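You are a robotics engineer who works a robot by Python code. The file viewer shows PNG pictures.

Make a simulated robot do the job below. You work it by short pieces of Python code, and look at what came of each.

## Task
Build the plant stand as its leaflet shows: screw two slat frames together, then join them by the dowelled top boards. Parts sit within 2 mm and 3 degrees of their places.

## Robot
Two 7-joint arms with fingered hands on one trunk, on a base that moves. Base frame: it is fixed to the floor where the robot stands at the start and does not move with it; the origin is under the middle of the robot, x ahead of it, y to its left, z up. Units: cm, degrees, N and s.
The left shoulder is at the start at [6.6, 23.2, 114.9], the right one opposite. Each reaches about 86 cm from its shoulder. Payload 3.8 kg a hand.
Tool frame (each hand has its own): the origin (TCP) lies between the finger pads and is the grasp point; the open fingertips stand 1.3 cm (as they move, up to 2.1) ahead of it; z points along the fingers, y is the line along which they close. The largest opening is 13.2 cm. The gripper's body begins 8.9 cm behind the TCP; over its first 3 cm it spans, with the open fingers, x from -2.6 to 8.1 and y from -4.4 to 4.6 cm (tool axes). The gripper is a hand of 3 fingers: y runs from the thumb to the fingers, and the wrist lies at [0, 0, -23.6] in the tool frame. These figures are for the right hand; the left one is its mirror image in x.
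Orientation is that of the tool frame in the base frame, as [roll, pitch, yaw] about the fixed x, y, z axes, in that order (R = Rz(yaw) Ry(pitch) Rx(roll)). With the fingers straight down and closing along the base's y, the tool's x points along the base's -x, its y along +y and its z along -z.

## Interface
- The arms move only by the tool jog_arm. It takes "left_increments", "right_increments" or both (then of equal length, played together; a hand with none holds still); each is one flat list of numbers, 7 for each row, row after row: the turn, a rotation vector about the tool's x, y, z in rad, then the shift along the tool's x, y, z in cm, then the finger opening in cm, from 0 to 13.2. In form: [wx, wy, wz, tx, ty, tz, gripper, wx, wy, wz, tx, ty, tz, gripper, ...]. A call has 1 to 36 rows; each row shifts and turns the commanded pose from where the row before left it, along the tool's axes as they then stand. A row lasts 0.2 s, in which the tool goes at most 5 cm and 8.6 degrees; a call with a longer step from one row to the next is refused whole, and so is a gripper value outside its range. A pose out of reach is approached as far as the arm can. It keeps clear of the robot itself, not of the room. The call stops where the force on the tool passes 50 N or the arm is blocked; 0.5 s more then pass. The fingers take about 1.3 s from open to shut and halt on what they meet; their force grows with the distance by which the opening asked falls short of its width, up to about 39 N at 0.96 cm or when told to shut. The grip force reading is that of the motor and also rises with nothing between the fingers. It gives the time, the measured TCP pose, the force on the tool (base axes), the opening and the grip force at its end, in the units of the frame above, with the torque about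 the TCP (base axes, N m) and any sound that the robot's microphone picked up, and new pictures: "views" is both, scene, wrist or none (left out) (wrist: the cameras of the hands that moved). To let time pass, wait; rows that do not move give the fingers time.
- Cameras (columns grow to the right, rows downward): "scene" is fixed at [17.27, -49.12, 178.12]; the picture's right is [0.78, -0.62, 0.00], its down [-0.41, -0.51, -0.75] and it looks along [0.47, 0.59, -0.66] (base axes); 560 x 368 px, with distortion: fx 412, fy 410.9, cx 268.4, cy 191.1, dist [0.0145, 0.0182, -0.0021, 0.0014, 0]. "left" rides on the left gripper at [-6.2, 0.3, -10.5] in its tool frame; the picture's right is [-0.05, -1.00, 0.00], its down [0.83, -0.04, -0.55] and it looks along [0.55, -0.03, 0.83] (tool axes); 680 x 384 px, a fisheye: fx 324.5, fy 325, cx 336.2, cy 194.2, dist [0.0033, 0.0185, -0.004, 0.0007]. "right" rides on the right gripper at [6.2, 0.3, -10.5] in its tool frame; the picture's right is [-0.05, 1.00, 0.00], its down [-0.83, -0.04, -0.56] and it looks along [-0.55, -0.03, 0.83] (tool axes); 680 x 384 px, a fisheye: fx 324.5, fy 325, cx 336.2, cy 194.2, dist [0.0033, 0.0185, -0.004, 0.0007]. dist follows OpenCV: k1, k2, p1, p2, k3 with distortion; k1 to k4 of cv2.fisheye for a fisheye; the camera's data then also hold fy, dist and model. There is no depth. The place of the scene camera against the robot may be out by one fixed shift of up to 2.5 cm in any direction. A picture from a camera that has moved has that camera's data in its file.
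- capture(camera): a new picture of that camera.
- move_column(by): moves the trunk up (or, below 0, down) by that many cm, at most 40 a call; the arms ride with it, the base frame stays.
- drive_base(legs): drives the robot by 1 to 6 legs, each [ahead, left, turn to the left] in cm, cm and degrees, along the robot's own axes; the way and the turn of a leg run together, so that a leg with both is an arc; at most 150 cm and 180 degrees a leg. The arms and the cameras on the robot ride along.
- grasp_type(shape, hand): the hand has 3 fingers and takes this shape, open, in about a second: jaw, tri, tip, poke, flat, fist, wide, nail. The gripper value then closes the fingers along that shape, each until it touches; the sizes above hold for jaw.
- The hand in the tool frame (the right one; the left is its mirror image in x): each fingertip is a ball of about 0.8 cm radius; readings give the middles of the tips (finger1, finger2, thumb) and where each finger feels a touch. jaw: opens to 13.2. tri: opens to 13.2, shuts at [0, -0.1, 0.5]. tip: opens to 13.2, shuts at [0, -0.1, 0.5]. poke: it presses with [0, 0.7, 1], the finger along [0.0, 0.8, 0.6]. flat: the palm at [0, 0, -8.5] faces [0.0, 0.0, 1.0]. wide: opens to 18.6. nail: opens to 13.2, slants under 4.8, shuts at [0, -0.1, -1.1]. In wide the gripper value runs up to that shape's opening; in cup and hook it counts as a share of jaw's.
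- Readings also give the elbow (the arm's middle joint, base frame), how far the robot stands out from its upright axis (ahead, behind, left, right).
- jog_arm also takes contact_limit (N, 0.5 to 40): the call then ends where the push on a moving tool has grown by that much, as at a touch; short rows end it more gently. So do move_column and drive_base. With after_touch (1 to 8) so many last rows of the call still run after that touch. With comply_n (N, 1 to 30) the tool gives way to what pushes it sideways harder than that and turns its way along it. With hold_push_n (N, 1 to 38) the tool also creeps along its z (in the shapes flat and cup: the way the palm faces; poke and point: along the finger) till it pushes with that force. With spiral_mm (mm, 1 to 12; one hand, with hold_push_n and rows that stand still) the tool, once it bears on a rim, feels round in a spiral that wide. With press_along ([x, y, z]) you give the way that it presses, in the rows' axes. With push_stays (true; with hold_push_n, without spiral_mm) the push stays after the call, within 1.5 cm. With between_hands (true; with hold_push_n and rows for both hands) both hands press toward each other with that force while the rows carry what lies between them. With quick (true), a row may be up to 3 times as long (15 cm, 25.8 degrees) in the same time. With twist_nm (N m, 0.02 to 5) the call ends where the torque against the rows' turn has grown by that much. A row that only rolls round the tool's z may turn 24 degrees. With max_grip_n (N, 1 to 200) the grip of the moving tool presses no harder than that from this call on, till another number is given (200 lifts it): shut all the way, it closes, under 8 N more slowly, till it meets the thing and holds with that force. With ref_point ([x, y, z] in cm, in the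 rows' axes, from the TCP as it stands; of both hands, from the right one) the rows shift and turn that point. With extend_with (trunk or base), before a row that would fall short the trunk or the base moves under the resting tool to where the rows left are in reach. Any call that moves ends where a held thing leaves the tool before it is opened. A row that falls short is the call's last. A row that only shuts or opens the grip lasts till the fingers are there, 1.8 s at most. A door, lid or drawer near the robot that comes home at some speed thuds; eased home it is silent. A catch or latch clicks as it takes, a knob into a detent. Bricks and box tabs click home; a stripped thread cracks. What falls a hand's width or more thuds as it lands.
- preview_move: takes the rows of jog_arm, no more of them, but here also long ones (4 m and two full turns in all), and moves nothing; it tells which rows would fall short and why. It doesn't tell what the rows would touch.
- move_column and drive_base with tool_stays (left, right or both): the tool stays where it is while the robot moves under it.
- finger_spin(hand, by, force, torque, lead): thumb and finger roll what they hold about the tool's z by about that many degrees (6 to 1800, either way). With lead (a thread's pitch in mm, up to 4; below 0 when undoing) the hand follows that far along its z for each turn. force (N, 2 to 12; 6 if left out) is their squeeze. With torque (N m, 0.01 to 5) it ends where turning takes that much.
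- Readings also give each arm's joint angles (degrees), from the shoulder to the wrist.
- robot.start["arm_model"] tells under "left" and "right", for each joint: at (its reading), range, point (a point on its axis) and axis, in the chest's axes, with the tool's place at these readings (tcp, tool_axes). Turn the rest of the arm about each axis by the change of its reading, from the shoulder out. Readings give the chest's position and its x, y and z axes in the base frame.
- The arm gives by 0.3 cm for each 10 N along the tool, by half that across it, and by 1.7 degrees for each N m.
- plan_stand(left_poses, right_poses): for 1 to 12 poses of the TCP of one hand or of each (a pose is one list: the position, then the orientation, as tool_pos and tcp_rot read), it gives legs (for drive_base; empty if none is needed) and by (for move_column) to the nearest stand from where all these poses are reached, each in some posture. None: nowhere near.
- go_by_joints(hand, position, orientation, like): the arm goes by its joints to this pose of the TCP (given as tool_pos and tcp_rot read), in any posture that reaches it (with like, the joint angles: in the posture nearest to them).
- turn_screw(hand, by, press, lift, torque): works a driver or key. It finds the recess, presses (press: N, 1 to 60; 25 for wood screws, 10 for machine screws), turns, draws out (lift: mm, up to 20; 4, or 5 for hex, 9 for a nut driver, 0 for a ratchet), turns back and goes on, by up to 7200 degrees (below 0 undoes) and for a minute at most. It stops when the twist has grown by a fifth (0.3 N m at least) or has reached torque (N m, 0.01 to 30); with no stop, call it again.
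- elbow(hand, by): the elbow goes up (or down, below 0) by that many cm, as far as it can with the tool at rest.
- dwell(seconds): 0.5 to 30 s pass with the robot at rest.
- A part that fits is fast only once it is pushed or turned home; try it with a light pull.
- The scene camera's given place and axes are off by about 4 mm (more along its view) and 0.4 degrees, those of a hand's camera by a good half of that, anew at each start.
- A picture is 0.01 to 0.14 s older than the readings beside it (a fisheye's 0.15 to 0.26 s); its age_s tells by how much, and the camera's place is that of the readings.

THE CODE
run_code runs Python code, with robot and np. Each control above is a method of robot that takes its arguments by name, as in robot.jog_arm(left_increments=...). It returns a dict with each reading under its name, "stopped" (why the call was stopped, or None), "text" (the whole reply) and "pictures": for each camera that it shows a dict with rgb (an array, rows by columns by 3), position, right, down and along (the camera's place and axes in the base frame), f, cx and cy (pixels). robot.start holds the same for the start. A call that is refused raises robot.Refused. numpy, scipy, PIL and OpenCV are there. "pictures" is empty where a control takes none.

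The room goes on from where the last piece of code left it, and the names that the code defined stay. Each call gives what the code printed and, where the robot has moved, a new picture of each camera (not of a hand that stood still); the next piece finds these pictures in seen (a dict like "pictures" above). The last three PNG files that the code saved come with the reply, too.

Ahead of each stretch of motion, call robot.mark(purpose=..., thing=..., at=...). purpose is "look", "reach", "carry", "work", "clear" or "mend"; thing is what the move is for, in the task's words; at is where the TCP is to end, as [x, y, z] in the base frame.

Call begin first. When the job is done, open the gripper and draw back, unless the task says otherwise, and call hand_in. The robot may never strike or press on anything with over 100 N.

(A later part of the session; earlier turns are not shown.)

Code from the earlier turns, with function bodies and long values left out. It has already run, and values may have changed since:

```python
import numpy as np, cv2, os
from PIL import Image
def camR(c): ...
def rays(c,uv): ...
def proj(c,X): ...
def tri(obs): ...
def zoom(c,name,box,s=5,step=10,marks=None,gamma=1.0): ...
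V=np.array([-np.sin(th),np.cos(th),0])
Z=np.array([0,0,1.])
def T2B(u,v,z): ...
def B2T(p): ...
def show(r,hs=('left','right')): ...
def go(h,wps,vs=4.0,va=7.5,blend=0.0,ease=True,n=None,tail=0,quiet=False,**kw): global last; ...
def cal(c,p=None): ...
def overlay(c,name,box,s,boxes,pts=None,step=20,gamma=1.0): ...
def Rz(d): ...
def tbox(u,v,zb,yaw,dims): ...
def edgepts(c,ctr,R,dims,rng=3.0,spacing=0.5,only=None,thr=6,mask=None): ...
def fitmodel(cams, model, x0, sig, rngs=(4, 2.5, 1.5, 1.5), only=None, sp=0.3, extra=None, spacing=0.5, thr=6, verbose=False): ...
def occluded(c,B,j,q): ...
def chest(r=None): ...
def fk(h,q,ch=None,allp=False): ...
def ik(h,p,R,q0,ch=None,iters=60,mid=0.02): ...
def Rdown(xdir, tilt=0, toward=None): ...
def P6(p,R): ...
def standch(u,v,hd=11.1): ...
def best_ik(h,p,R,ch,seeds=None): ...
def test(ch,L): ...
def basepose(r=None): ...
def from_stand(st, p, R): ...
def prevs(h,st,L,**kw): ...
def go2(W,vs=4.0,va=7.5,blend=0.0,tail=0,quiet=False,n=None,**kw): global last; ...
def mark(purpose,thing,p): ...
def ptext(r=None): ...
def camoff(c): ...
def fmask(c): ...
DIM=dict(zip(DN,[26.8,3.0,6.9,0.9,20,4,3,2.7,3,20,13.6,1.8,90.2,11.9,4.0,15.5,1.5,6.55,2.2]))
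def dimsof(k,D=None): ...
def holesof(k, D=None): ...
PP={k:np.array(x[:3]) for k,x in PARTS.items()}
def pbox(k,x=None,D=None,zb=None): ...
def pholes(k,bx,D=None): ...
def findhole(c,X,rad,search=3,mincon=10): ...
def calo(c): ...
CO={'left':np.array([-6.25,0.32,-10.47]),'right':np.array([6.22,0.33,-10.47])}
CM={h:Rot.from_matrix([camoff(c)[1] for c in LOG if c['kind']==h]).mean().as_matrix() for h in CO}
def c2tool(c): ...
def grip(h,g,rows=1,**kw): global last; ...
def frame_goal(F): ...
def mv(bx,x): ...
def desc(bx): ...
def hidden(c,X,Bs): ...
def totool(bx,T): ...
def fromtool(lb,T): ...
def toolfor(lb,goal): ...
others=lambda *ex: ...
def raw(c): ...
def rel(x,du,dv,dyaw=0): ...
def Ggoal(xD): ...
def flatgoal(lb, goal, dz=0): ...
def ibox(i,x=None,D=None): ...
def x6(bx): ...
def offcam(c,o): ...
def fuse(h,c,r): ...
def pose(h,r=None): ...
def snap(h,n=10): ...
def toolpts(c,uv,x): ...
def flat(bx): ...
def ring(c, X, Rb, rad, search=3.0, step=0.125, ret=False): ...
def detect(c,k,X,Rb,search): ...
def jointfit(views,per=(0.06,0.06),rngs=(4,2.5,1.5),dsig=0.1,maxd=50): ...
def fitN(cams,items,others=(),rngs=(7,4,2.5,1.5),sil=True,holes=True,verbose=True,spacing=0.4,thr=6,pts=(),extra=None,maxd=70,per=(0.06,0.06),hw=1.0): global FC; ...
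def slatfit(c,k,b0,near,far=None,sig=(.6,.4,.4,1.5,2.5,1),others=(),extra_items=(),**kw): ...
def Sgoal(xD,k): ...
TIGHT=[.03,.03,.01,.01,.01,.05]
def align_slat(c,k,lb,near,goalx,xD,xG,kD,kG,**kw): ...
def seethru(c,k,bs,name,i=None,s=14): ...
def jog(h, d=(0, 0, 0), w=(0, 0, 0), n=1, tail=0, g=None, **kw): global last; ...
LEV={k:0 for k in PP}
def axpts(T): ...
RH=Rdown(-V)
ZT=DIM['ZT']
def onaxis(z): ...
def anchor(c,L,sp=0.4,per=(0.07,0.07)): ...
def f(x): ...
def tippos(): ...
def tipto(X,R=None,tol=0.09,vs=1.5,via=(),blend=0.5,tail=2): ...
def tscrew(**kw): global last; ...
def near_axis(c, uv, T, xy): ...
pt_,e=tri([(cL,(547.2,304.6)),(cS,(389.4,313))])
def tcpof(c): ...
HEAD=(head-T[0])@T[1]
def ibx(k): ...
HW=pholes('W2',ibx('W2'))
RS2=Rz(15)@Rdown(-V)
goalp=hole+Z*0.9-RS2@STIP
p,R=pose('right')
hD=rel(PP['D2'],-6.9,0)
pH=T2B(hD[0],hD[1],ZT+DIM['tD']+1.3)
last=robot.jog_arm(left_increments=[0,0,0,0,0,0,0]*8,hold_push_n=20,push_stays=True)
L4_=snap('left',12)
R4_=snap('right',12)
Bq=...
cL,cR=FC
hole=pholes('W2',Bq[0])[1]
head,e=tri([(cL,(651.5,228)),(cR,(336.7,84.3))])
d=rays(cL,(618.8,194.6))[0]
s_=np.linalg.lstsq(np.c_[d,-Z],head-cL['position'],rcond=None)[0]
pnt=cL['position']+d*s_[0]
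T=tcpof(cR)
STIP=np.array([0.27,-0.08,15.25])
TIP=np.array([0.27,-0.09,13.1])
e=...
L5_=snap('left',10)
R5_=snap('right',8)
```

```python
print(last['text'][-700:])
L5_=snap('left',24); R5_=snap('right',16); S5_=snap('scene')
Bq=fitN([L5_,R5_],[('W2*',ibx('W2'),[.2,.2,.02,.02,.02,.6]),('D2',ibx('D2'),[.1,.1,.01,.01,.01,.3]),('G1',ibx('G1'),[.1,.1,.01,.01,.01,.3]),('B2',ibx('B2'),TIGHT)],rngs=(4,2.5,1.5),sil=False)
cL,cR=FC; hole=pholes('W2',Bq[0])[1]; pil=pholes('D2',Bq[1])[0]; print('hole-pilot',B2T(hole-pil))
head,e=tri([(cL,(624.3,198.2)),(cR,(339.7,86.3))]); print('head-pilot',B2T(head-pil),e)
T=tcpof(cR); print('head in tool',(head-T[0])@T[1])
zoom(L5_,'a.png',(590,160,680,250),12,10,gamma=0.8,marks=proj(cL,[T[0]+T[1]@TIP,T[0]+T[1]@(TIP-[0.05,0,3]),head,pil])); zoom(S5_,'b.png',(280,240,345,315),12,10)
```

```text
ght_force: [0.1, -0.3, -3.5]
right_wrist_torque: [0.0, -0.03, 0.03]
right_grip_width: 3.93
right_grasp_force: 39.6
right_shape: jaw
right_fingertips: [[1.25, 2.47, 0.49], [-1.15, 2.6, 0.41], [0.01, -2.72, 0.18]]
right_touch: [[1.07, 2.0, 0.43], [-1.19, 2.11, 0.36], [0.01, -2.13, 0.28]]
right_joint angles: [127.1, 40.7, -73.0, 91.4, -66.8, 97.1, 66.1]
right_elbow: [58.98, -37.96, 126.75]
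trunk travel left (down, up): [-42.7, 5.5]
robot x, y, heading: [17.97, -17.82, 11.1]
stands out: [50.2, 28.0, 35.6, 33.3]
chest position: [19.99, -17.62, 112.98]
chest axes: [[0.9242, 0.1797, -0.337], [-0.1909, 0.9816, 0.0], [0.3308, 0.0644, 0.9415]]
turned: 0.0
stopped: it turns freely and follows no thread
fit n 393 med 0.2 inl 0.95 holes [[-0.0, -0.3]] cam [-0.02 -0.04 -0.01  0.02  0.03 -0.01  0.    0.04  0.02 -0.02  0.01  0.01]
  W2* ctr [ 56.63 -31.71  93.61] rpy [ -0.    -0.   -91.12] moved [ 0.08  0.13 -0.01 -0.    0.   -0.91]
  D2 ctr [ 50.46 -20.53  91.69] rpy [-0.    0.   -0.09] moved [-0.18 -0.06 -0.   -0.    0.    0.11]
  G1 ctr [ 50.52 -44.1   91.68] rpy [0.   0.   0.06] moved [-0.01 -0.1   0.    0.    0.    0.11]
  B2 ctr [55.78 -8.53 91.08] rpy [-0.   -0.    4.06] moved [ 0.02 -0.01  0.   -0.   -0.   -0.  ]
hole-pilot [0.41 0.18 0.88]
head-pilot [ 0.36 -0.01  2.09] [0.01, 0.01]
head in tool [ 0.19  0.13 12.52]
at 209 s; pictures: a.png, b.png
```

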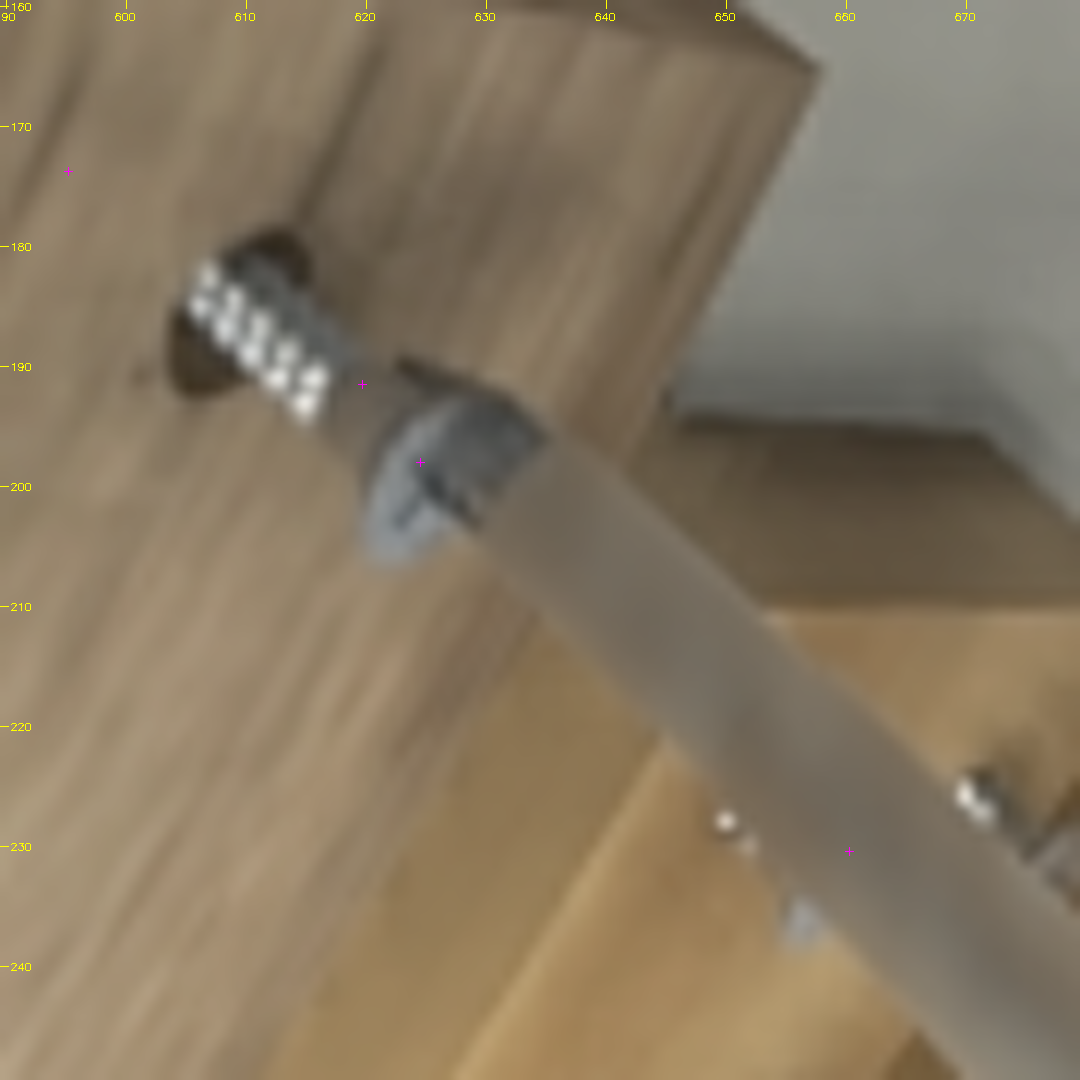

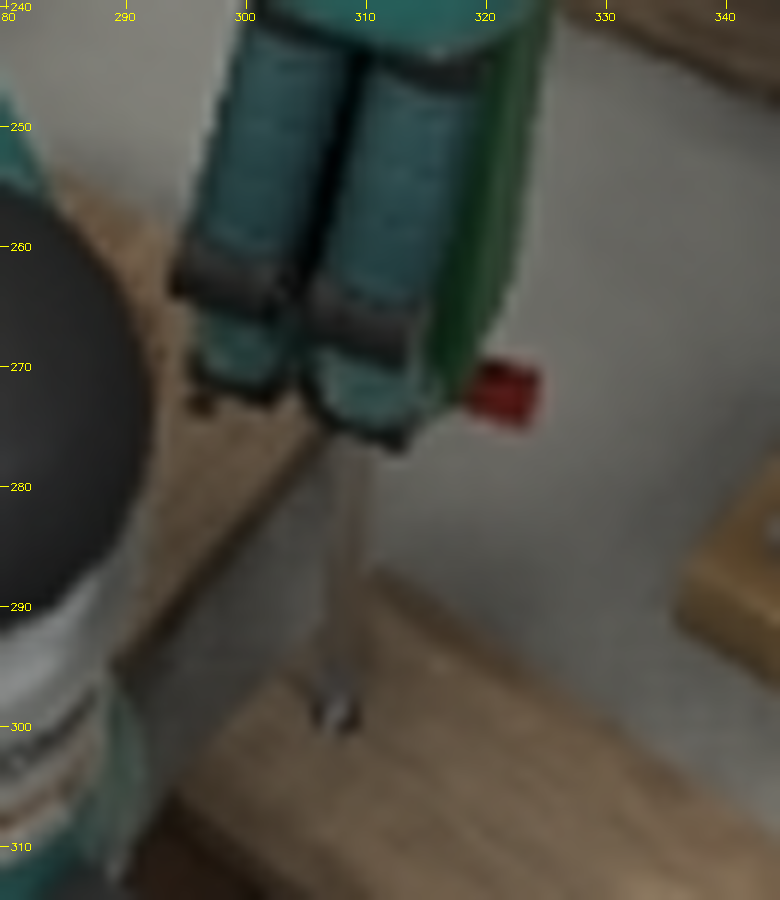

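```python
Bq=fitN([L5_,R5_],[('W2*',ibx('W2'),[.1,.1,.02,.02,.02,.6]),('D2',ibx('D2'),[.05,.05,.01,.01,.01,.3]),('G1',ibx('G1'),[.05,.05,.01,.01,.01,.2]),('B2',ibx('B2'),TIGHT),('N2',ibx('N2'),[.1,.1,.01,.01,.01,.2])],rngs=(3,2,1.5),sil=True)
cL,cR=FC; hole=pholes('W2',Bq[0])[1]; pil=pholes('D2',Bq[1])[0]; print('hole-pilot',B2T(hole-pil))
h2,e=tri([(cL,(609.4,185.6)),(cR,(339,81))]); print('hole tri - pilot',B2T(h2-pil),e)
head,e=tri([(cL,(624.5,198.5)),(cR,(339.7,86.3))]); print('head-pilot',B2T(head-pil),e)
T=tcpof(cR); print('tip-pilot',B2T(T[0]+T[1]@TIP-pil))
overlay(cL,'a.png',(500,90,680,260),6,Bq[:2],[pil,hole,head]); overlay(cR,'b.png',(260,0,520,130),5,Bq[:2],[pil,hole,head])
```

```text
fit n 434 med 0.17 inl 0.97 holes [[-0.2, -0.3], [0.2, 0.2]] cam [-0.02 -0.05 -0.01  0.04  0.03 -0.02  0.02  0.05  0.04 -0.02  0.02  0.04]
  W2* ctr [ 56.59 -32.    93.61] rpy [  0.    -0.   -91.17] moved [ 0.04 -0.16 -0.01 -0.   -0.   -0.95]
  D2 ctr [ 50.63 -20.51  91.69] rpy [-0.   -0.   -0.09] moved [-0.01 -0.04 -0.   -0.   -0.    0.11]
  G1 ctr [ 50.53 -44.03  91.68] rpy [0.   0.   0.01] moved [-0.01 -0.04  0.    0.    0.    0.07]
  B2 ctr [55.77 -8.51 91.08] rpy [-0.   -0.    4.06] moved [ 0.01  0.01  0.   -0.   -0.   -0.  ]
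  N2 ctr [79.06 -8.51 90.65] rpy [-0.    0.   99.51] moved [ 0.03  0.07  0.    0.   -0.   -0.04]
hole-pilot [ 0.21 -0.14  0.87]
hole tri - pilot [ 0.2  -0.1   0.89] [0.01, 0.01]
head-pilot [ 0.16 -0.02  2.11] [0.01, 0.01]
tip-pilot [ 0.38 -0.04  1.49]
at 209 s; pictures: a.png, b.png
```

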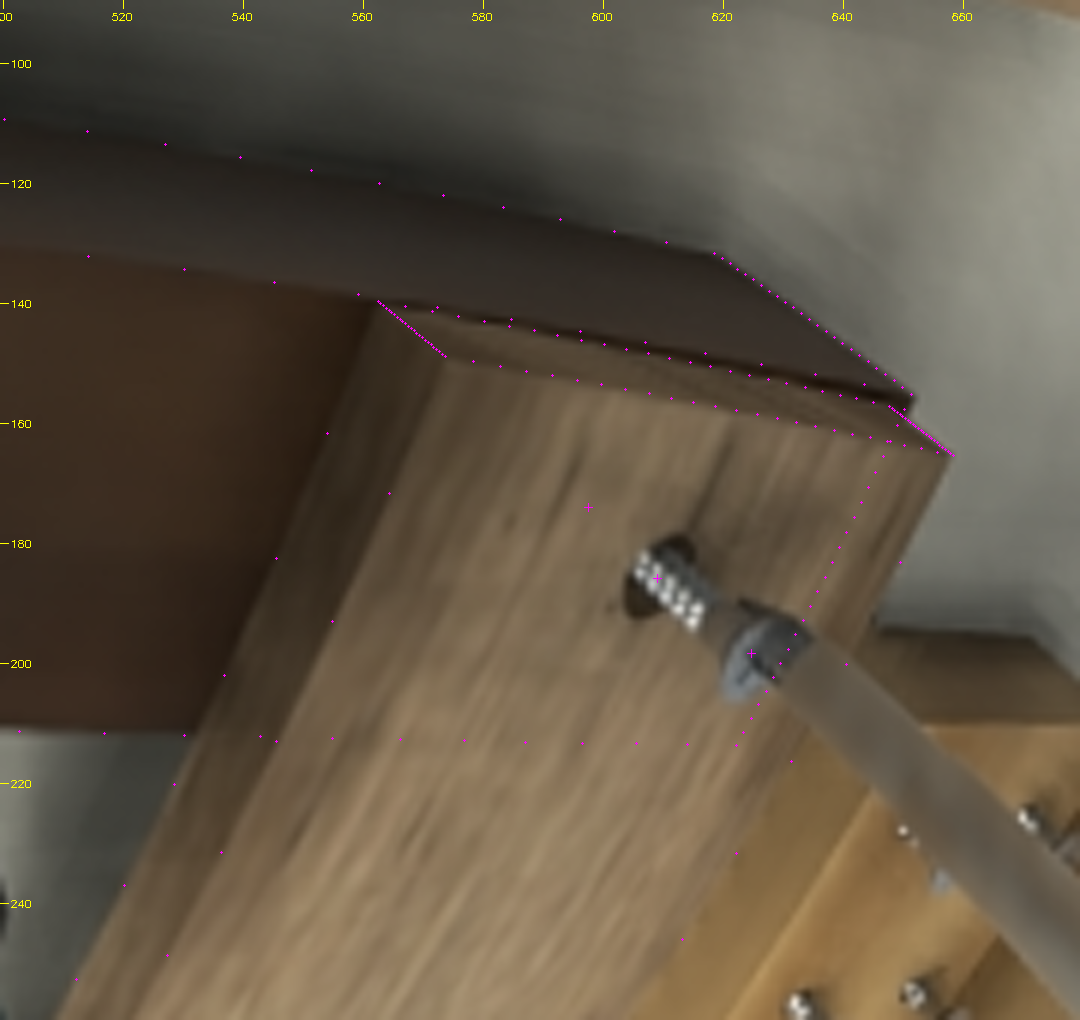

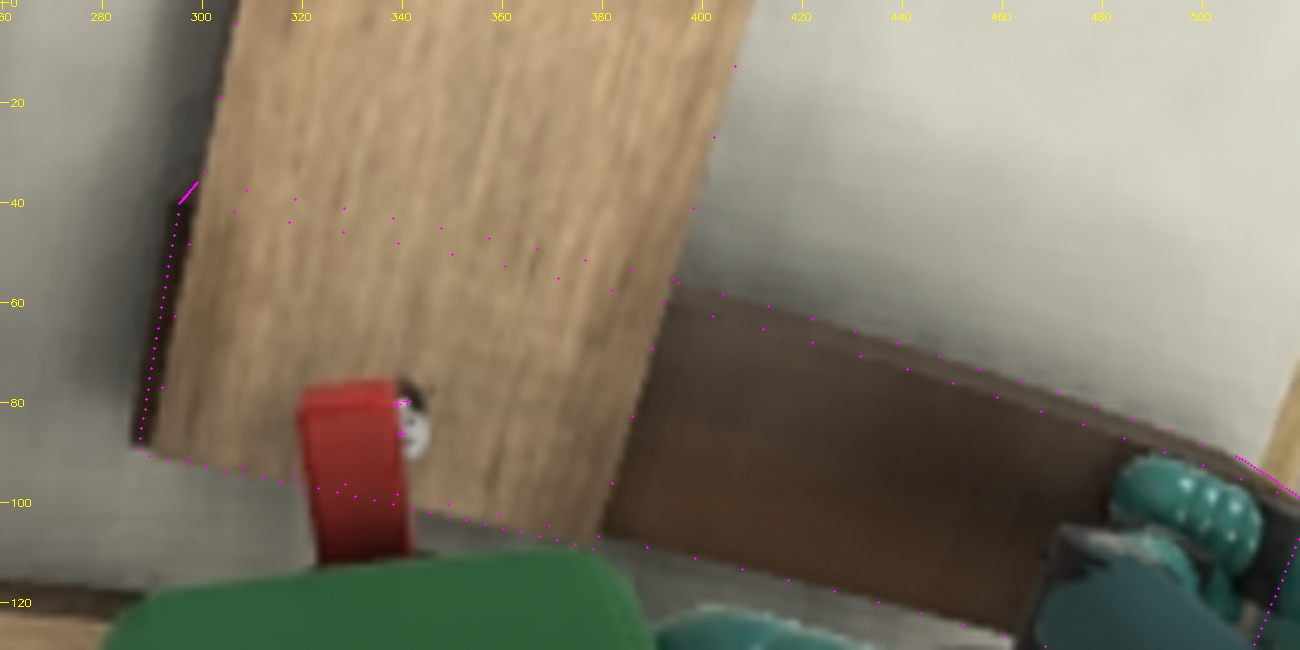

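```python
mark('mend','screw',pose('right')[0]+Z*1.2)
p,R=pose('right'); tp=p+R@TIP
go('right',[(tp+Z*1.2-RS2@TIP,RS2,None)],vs=0.5,tail=2); ptext(); show(last,('left',))
L6_=snap('left',14); R6_=snap('right',10)
zoom(L6_,'a.png',(580,150,680,250),10,10,gamma=0.8); zoom(R6_,'b.png',(270,30,400,130),8,10)
```

```text
right T [ 57.   -19.91 108.86] rot [179.9, 0.0, -63.7] F [-0.4, -0.7, -2.7] w 3.93 gf 39.1 J [128.4, 41.0, -72.4, 92.2, -66.9, 97.6, 66.7]
  err [-0.02  0.01 -0.04] 0.23 t 212.8
right_touch: [[1.07, 2.02, 0.53], [-1.31, 2.08, 0.4], [0.0, -2.12, 0.26]]
left T [ 43.75 -20.6   93.93] rot [-179.3, -0.3, -78.9] F [-0.9, -0.2, 20.3] w 0.02 gf 39.0 J [118.1, 41.4, -79.3, 128.7, -81.1, 80.7, 112.2]
at 217 s; pictures: scene, right, a.png, b.png
```

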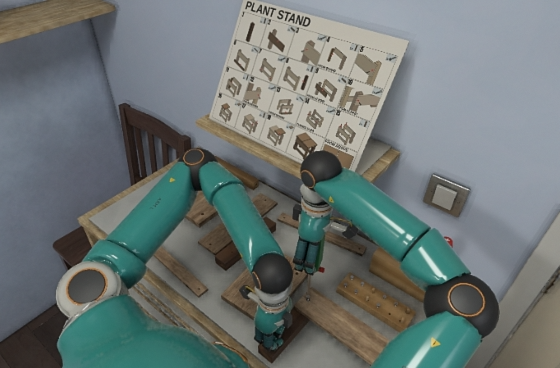

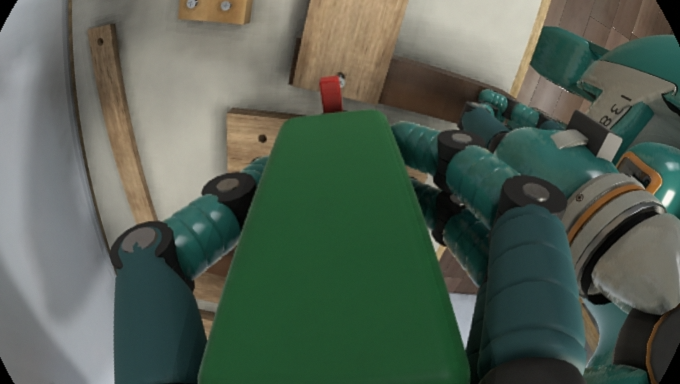

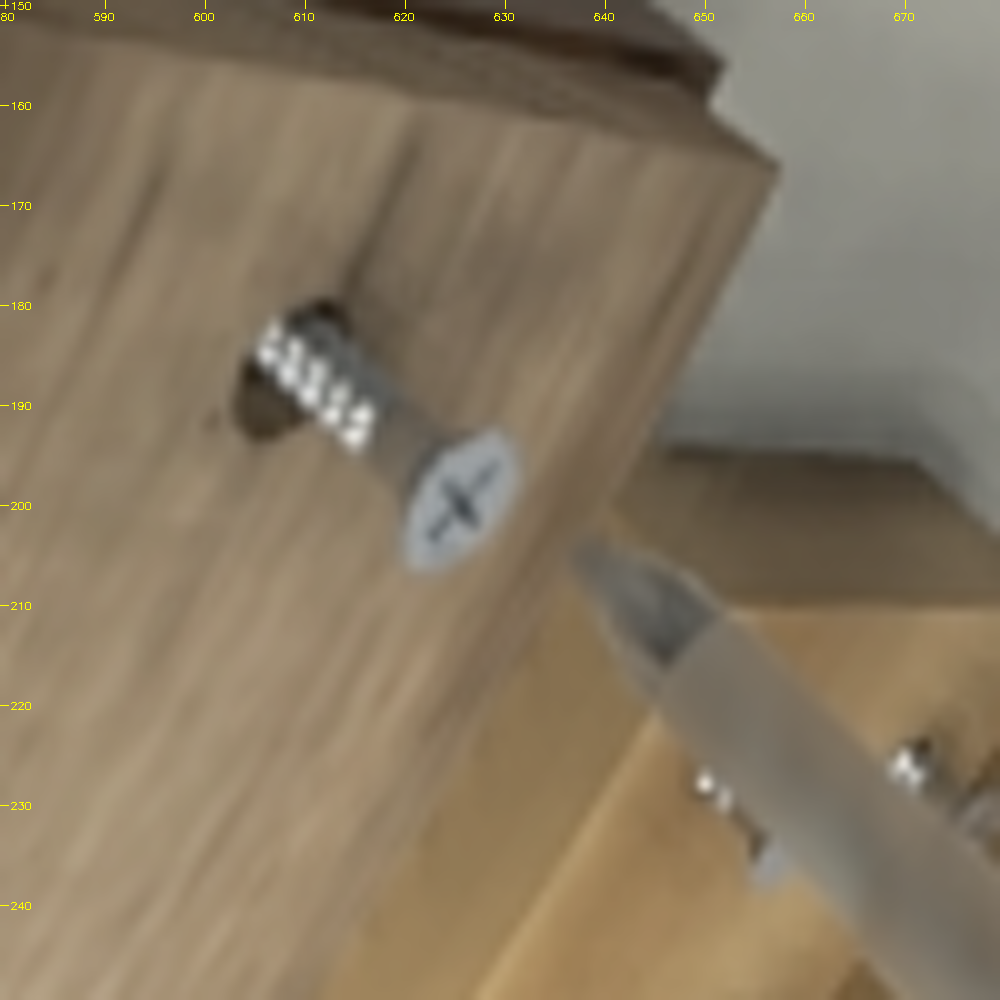

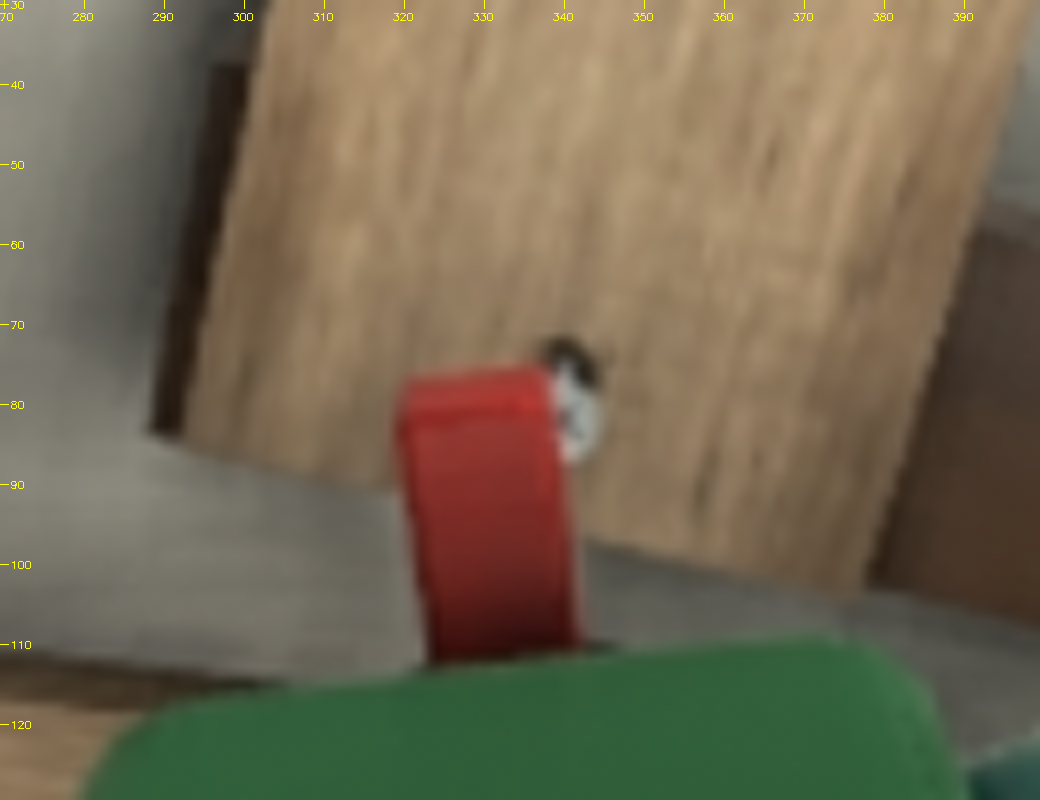

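```python
PP['W2']=flat(Bq[0]); PP['D2']=flat(Bq[1])+np.array([0.1,0,0])
def state(cams,ks,loose=(),rngs=(3,2,1.5),anchors=('B2',),**kw):
    it=[(k+('*' if k in kw.get('noholes',()) else ''),ibx(k),[.15,.15,.02,.02,.02,.6]) for k in ks]+[(k,ibx(k),[.04,.04,.01,.01,.01,.08]) for k in anchors]
    B=fitN(cams,it,rngs=rngs,**{a:b for a,b in kw.items() if a!='noholes'})
    for k,b in zip(ks,B): PP[k]=flat(b)
    return B
Bq=state([L6_,R6_],['W2','D2','G1'],noholes=['W2'],anchors=('B2','N2'))
cL,cR=FC; hole=pholes('W2',Bq[0])[1]; pil=pholes('D2',Bq[1])[0]; print('hole-pilot',B2T(hole-pil),B2T(pholes('W2',Bq[0])[0]-pholes('G1',Bq[2])[0]))
head,e=tri([(cL,(625.7,199.6)),(cR,(340,81.8))]); print('head-pilot',B2T(head-pil),e)
T=tcpof(cR); tp=near_axis(cL,(637,204),T,0); print('tip in tool',tp,'tip-head',B2T(T[0]+T[1]@TIP-head))
overlay(cL,'a.png',(500,90,680,260),6,Bq[:2],[pil,hole,head,T[0]+T[1]@TIP]); overlay(cR,'b.png',(260,0,520,130),5,Bq[:2],[pil,hole,head])
```

```text
fit n 461 med 0.15 inl 0.97 holes [[-0.4, -0.2]] cam [-0.06 -0.02 -0.01  0.02  0.   -0.02 -0.03  0.03 -0.   -0.01 -0.    0.01]
  W2* ctr [ 56.59 -32.08  93.62] rpy [  0.    -0.   -91.21] moved [ 0.   -0.08 -0.   -0.   -0.   -0.04]
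  D2 ctr [ 50.82 -20.56  91.69] rpy [ 0.    0.   -0.14] moved [ 0.08 -0.05 -0.01  0.    0.   -0.05]
  G1 ctr [ 50.5  -44.17  91.68] rpy [0.   0.   0.14] moved [-0.03 -0.18  0.01  0.    0.    0.19]
  B2 ctr [55.76 -8.54 91.08] rpy [0.   0.   4.04] moved [ 0.01 -0.02  0.    0.    0.   -0.03]
  N2 ctr [79.03 -8.55 90.65] rpy [-0.   -0.   99.53] moved [ 0.01  0.02  0.    0.   -0.   -0.03]
hole-pilot [ 0.04 -0.17  0.89] [-0.15  0.09  0.91]
head-pilot [-0.02 -0.03  2.21] [0.03, 0.03]
tip in tool [ 0.15 -0.17 13.03] tip-head [0.23 0.02 0.47]
at 217 s; pictures: a.png, b.png
```

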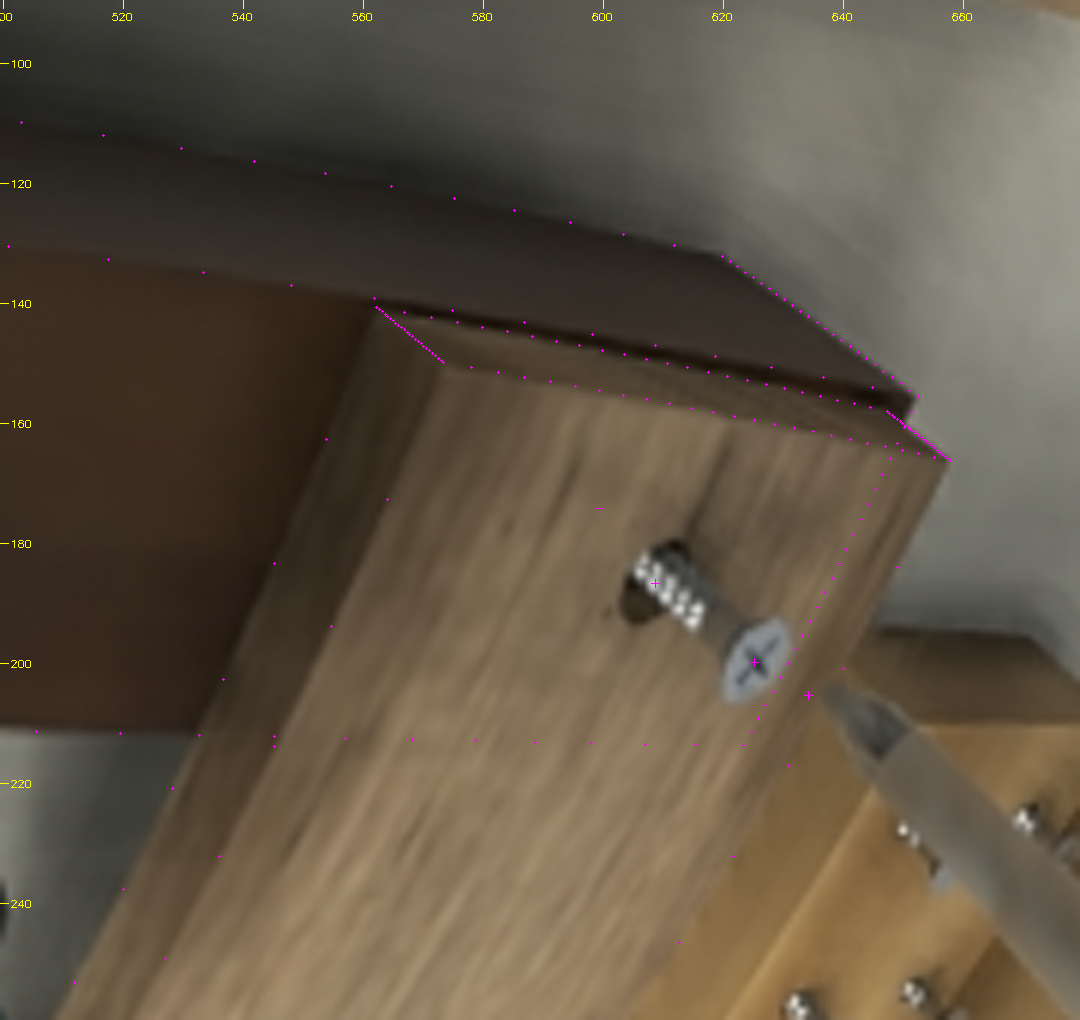

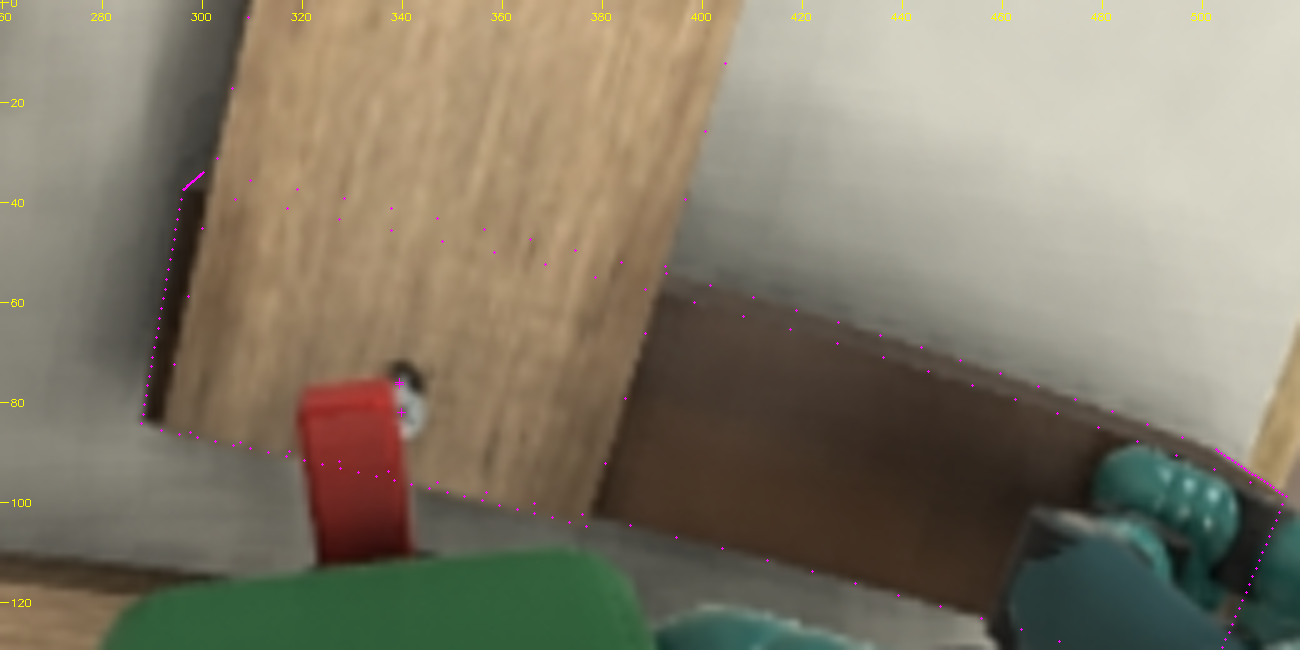

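```python
TIP=np.array([0.17,-0.15,13.05])
e=T[0]+T[1]@TIP-head; print(B2T(e)); e=B2T(e)
jog('right',(-e[0],-e[1],0),tail=2)
L7_=snap('left',10); R7_=snap('right',8)
def servo(cl,cr,uvtipL,uvheadL,uvheadR,X):
    cl=offcam(cl,cL['o']); cr=anchor(cr,[(X,uvheadR)],sp=0.3); T=tcpof(cr); return cl,cr,T
zoom(L7_,'a.png',(590,160,670,240),10,10,gamma=0.8,marks=proj(offcam(L7_,cL['o']),[head,head+Z*0.25,head+Z*0.5])); zoom(R7_,'b.png',(310,55,370,115),12,10,marks=proj(R7_,[c2tool(R7_)[0]+c2tool(R7_)[1]@(TIP+[0,0,0.5])]))
```

```text
[0.26 0.14 0.52]
right T [ 56.66 -20.06 108.85] rot [179.9, 0.1, -63.7] F [0.4, 0.2, -2.7] w 3.93 gf 39.4 J [128.4, 41.4, -72.3, 92.8, -66.7, 97.6, 67.0]
at 223 s; pictures: scene, a.png, b.png
```

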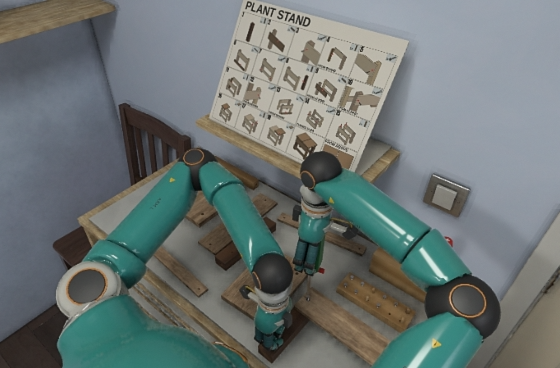

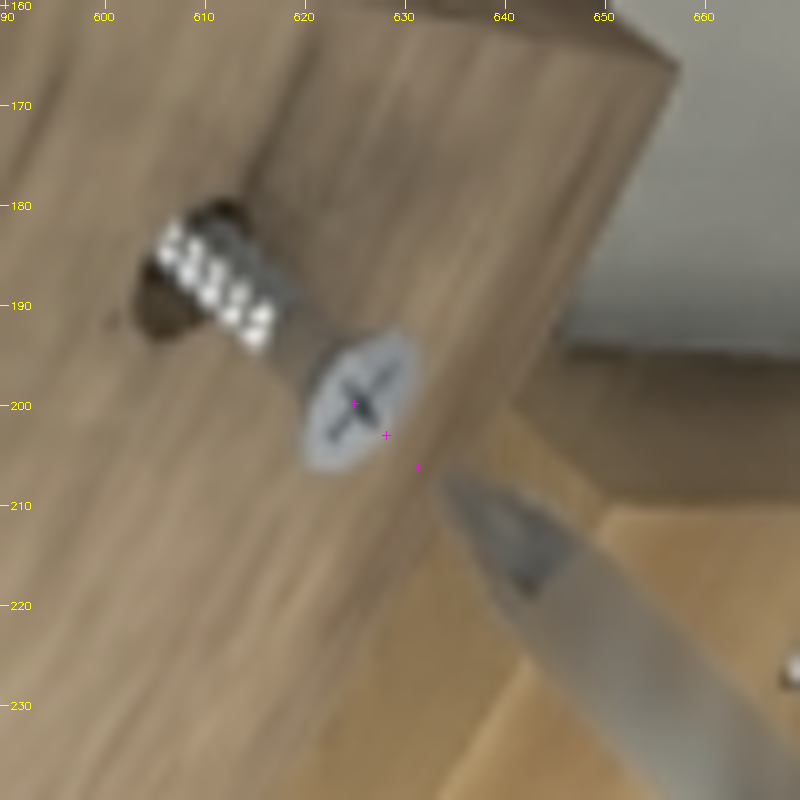

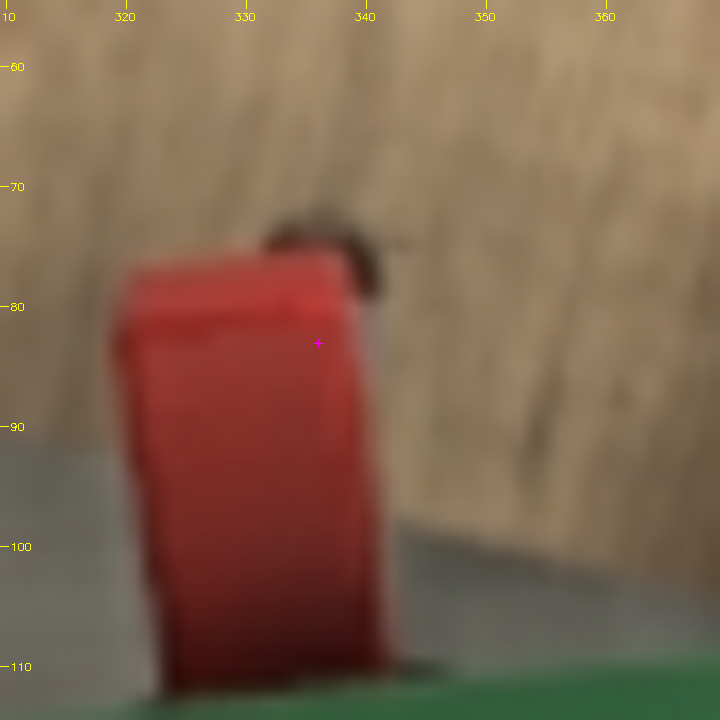

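```python
cL=snap('left');cR=snap('right');cS=snap('scene')
Image.fromarray(cv2.resize(cL['rgb'],None,fx=2,fy=2,interpolation=cv2.INTER_CUBIC)).save('L.png')
Image.fromarray(cv2.resize(cR['rgb'],None,fx=2,fy=2,interpolation=cv2.INTER_CUBIC)).save('R.png')
Image.fromarray(cv2.resize(cS['rgb'],None,fx=2,fy=2,interpolation=cv2.INTER_CUBIC)).save('S.png')
```

```text
at 230 s; pictures: L.png, R.png, S.png
```

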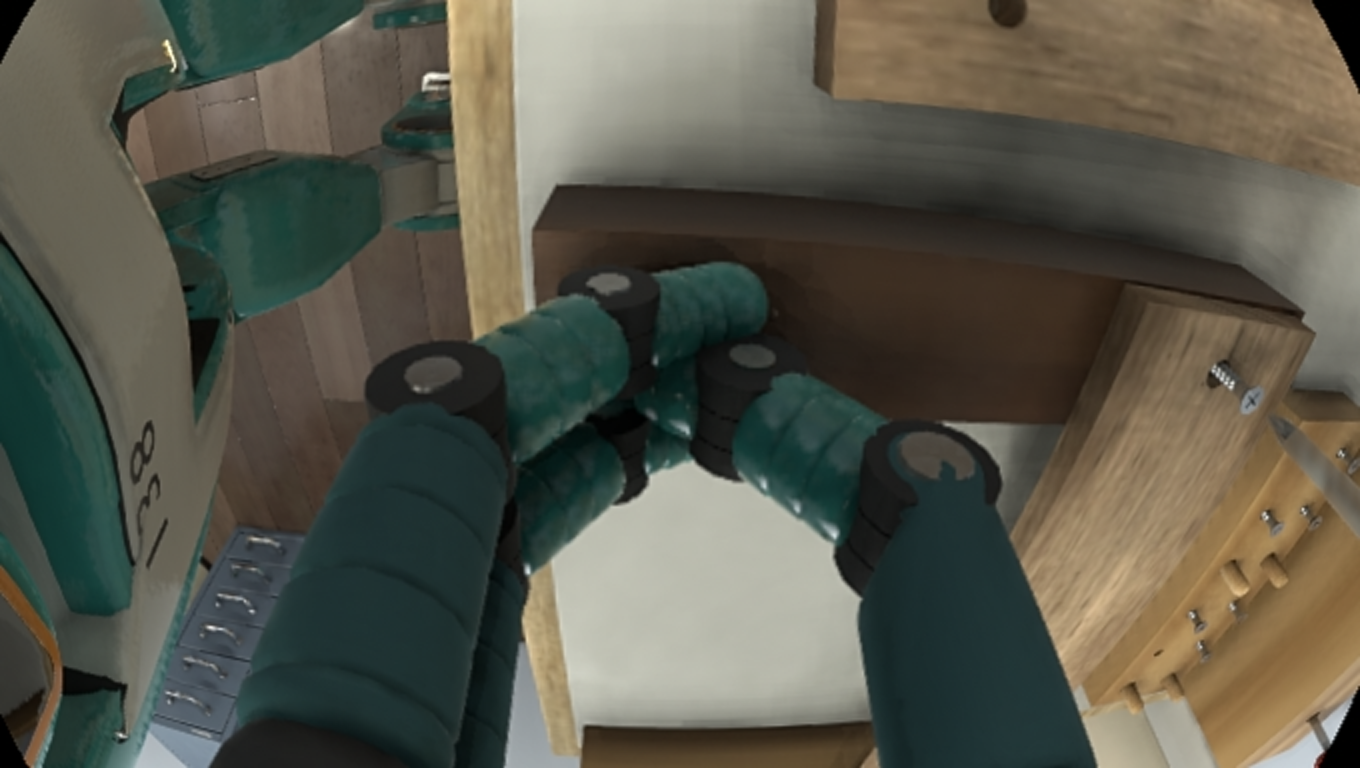

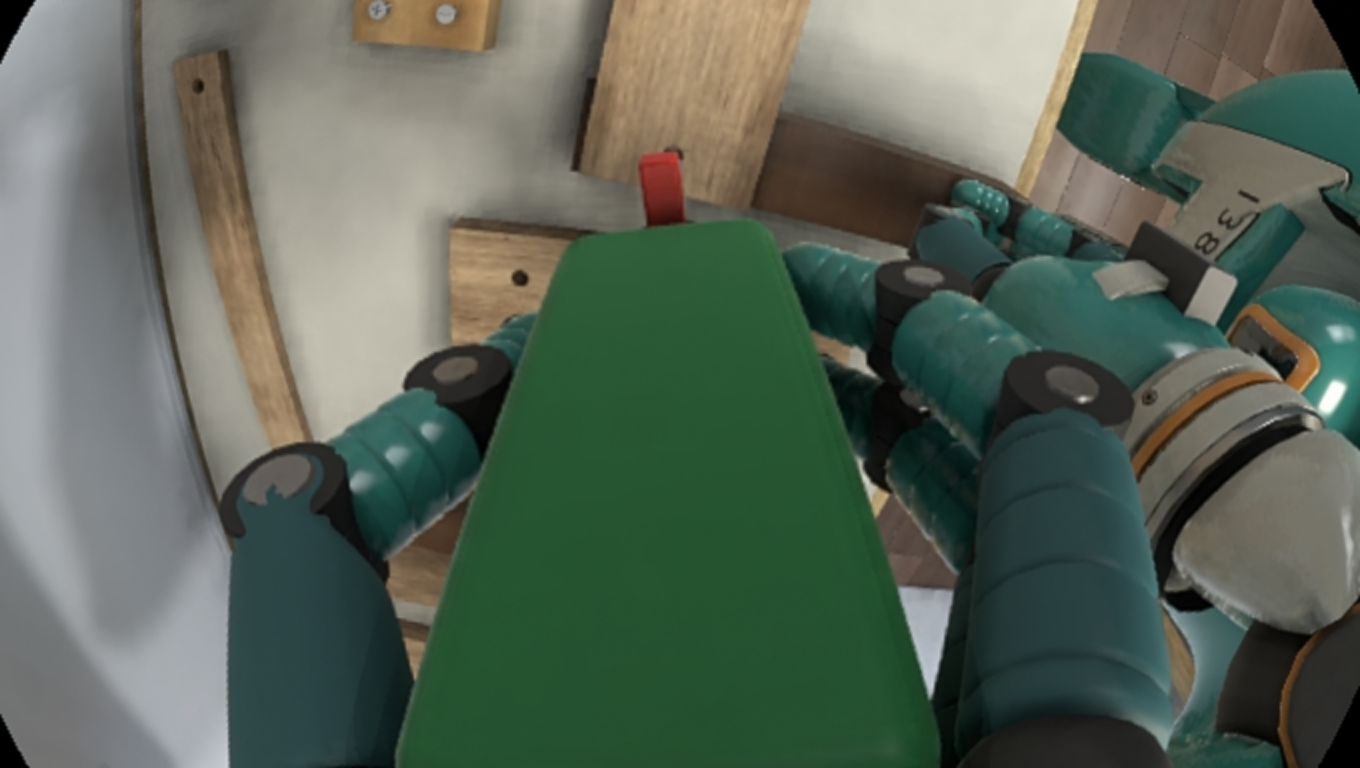

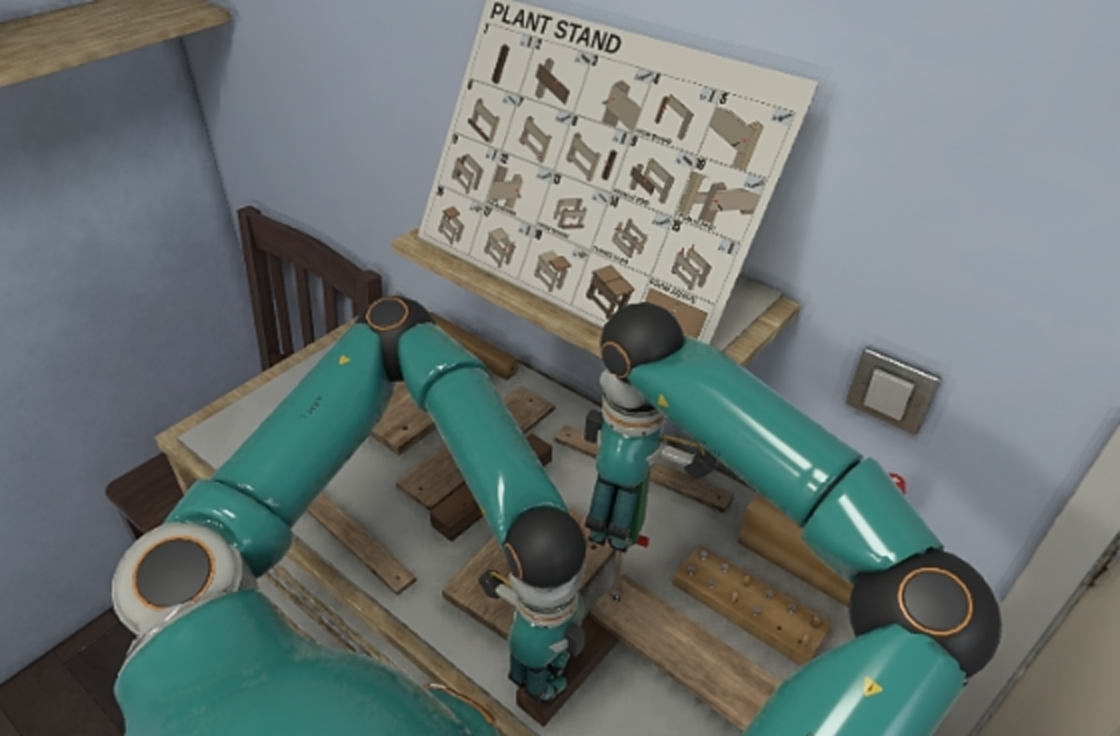

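```python
zoom(cL,'a.png',(570,150,680,260),s=8)
zoom(cS,'b.png',(270,220,360,320),s=8)
print(B2T(head), B2T(tippos()))
print(last['text'])
print(robot.start['text'])
```

```text
[ 56.78 -20.15  95.38] [ 56.77 -20.23  95.87]
time_s: 219.9
left_tool_pos: [46.92, -11.79, 93.93]
left_tcp_rot: [-179.3, -0.3, -78.9]
left_force: [-0.5, -0.3, 20.7]
left_mean force: [-0.62, 0.16, 19.67]
left_still pressing with: 20
left_wrist_torque: [0.06, -0.16, -0.02]
left_grip_width: 0.02
left_grasp_force: 38.8
left_shape: jaw
left_fingertips: [[-1.2, -0.57, -0.01], [1.17, -0.48, 0.0], [0.04, 0.69, -0.23]]
left_joint angles: [118.1, 41.4, -79.3, 128.6, -81.1, 80.7, 112.2]
left_elbow: [49.16, 17.7, 121.63]
right_tool_pos: [59.46, -8.78, 108.85]
right_tcp_rot: [179.9, 0.1, -63.7]
right_force: [0.4, 0.2, -2.7]
right_mean force: [0.3, -0.07, -2.7]
right_wrist_torque: [0.04, -0.02, -0.05]
right_grip_width: 3.93
right_grasp_force: 39.4
right_shape: jaw
right_fingertips: [[1.25, 2.47, 0.49], [-1.15, 2.6, 0.41], [0.01, -2.72, 0.18]]
right_touch: [[1.05, 2.0, 0.53], [-1.21, 2.14, 0.36], [-0.06, -2.1, 0.3]]
right_joint angles: [128.4, 41.4, -72.3, 92.8, -66.7, 97.6, 67.0]
right_elbow: [58.88, -38.14, 127.32]
right joints allow a turn about the tool's z of: [110.0, -240.0]
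trunk travel left (down, up): [-42.7, 5.5]
robot x, y, heading: [17.97, -17.82, 11.1]
stands out: [49.6, 28.0, 35.6, 33.4]
chest position: [19.99, -17.62, 112.98]
chest axes: [[0.9242, 0.1797, -0.3371], [-0.1909, 0.9816, 0.0], [0.3309, 0.0644, 0.9415]]
time_s: 0.0
left_tool_pos: [35.59, 11.41, 121.3]
left_tcp_rot: [-179.9, 0.0, -179.9]
left_force: [0.8, -0.1, -0.3]
left_wrist_torque: [0.0, -0.03, -0.02]
left_grip_width: 13.19
left_grasp_force: 0.0
left_shape: jaw
left_fingertips: [[-1.16, 7.32, 0.44], [1.19, 7.44, 0.55], [-0.04, -7.52, 0.47]]
left_joint angles: [139.4, 63.4, -66.1, 103.0, -49.6, 109.9, -8.7]
left_elbow: [29.27, 38.13, 133.03]
right_tool_pos: [38.5, -21.15, 111.33]
right_tcp_rot: [180.0, 0.0, 179.9]
right_force: [-0.6, 0.2, 0.8]
right_wrist_torque: [0.01, -0.02, 0.0]
right_grip_width: 13.2
right_grasp_force: 0.1
right_shape: jaw
right_fingertips: [[1.19, 7.38, 0.48], [-1.22, 7.4, 0.51], [-0.01, -7.56, 0.39]]
right_joint angles: [126.9, 81.5, -71.5, 116.3, -58.9, 101.6, 157.2]
right_elbow: [25.23, -47.01, 127.33]
trunk travel left (down, up): [-42.5, 5.7]
robot x, y, heading: [0.1, -0.12, 0.0]
stands out: [44.2, 28.0, 44.7, 53.3]
chest position: [2.27, 0.09, 112.84]
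chest axes: [[0.9395, 0.0, -0.3425], [0.0, 1.0, 0.0], [0.3425, 0.0, 0.9395]]
at 232 s; pictures: a.png, b.png
```

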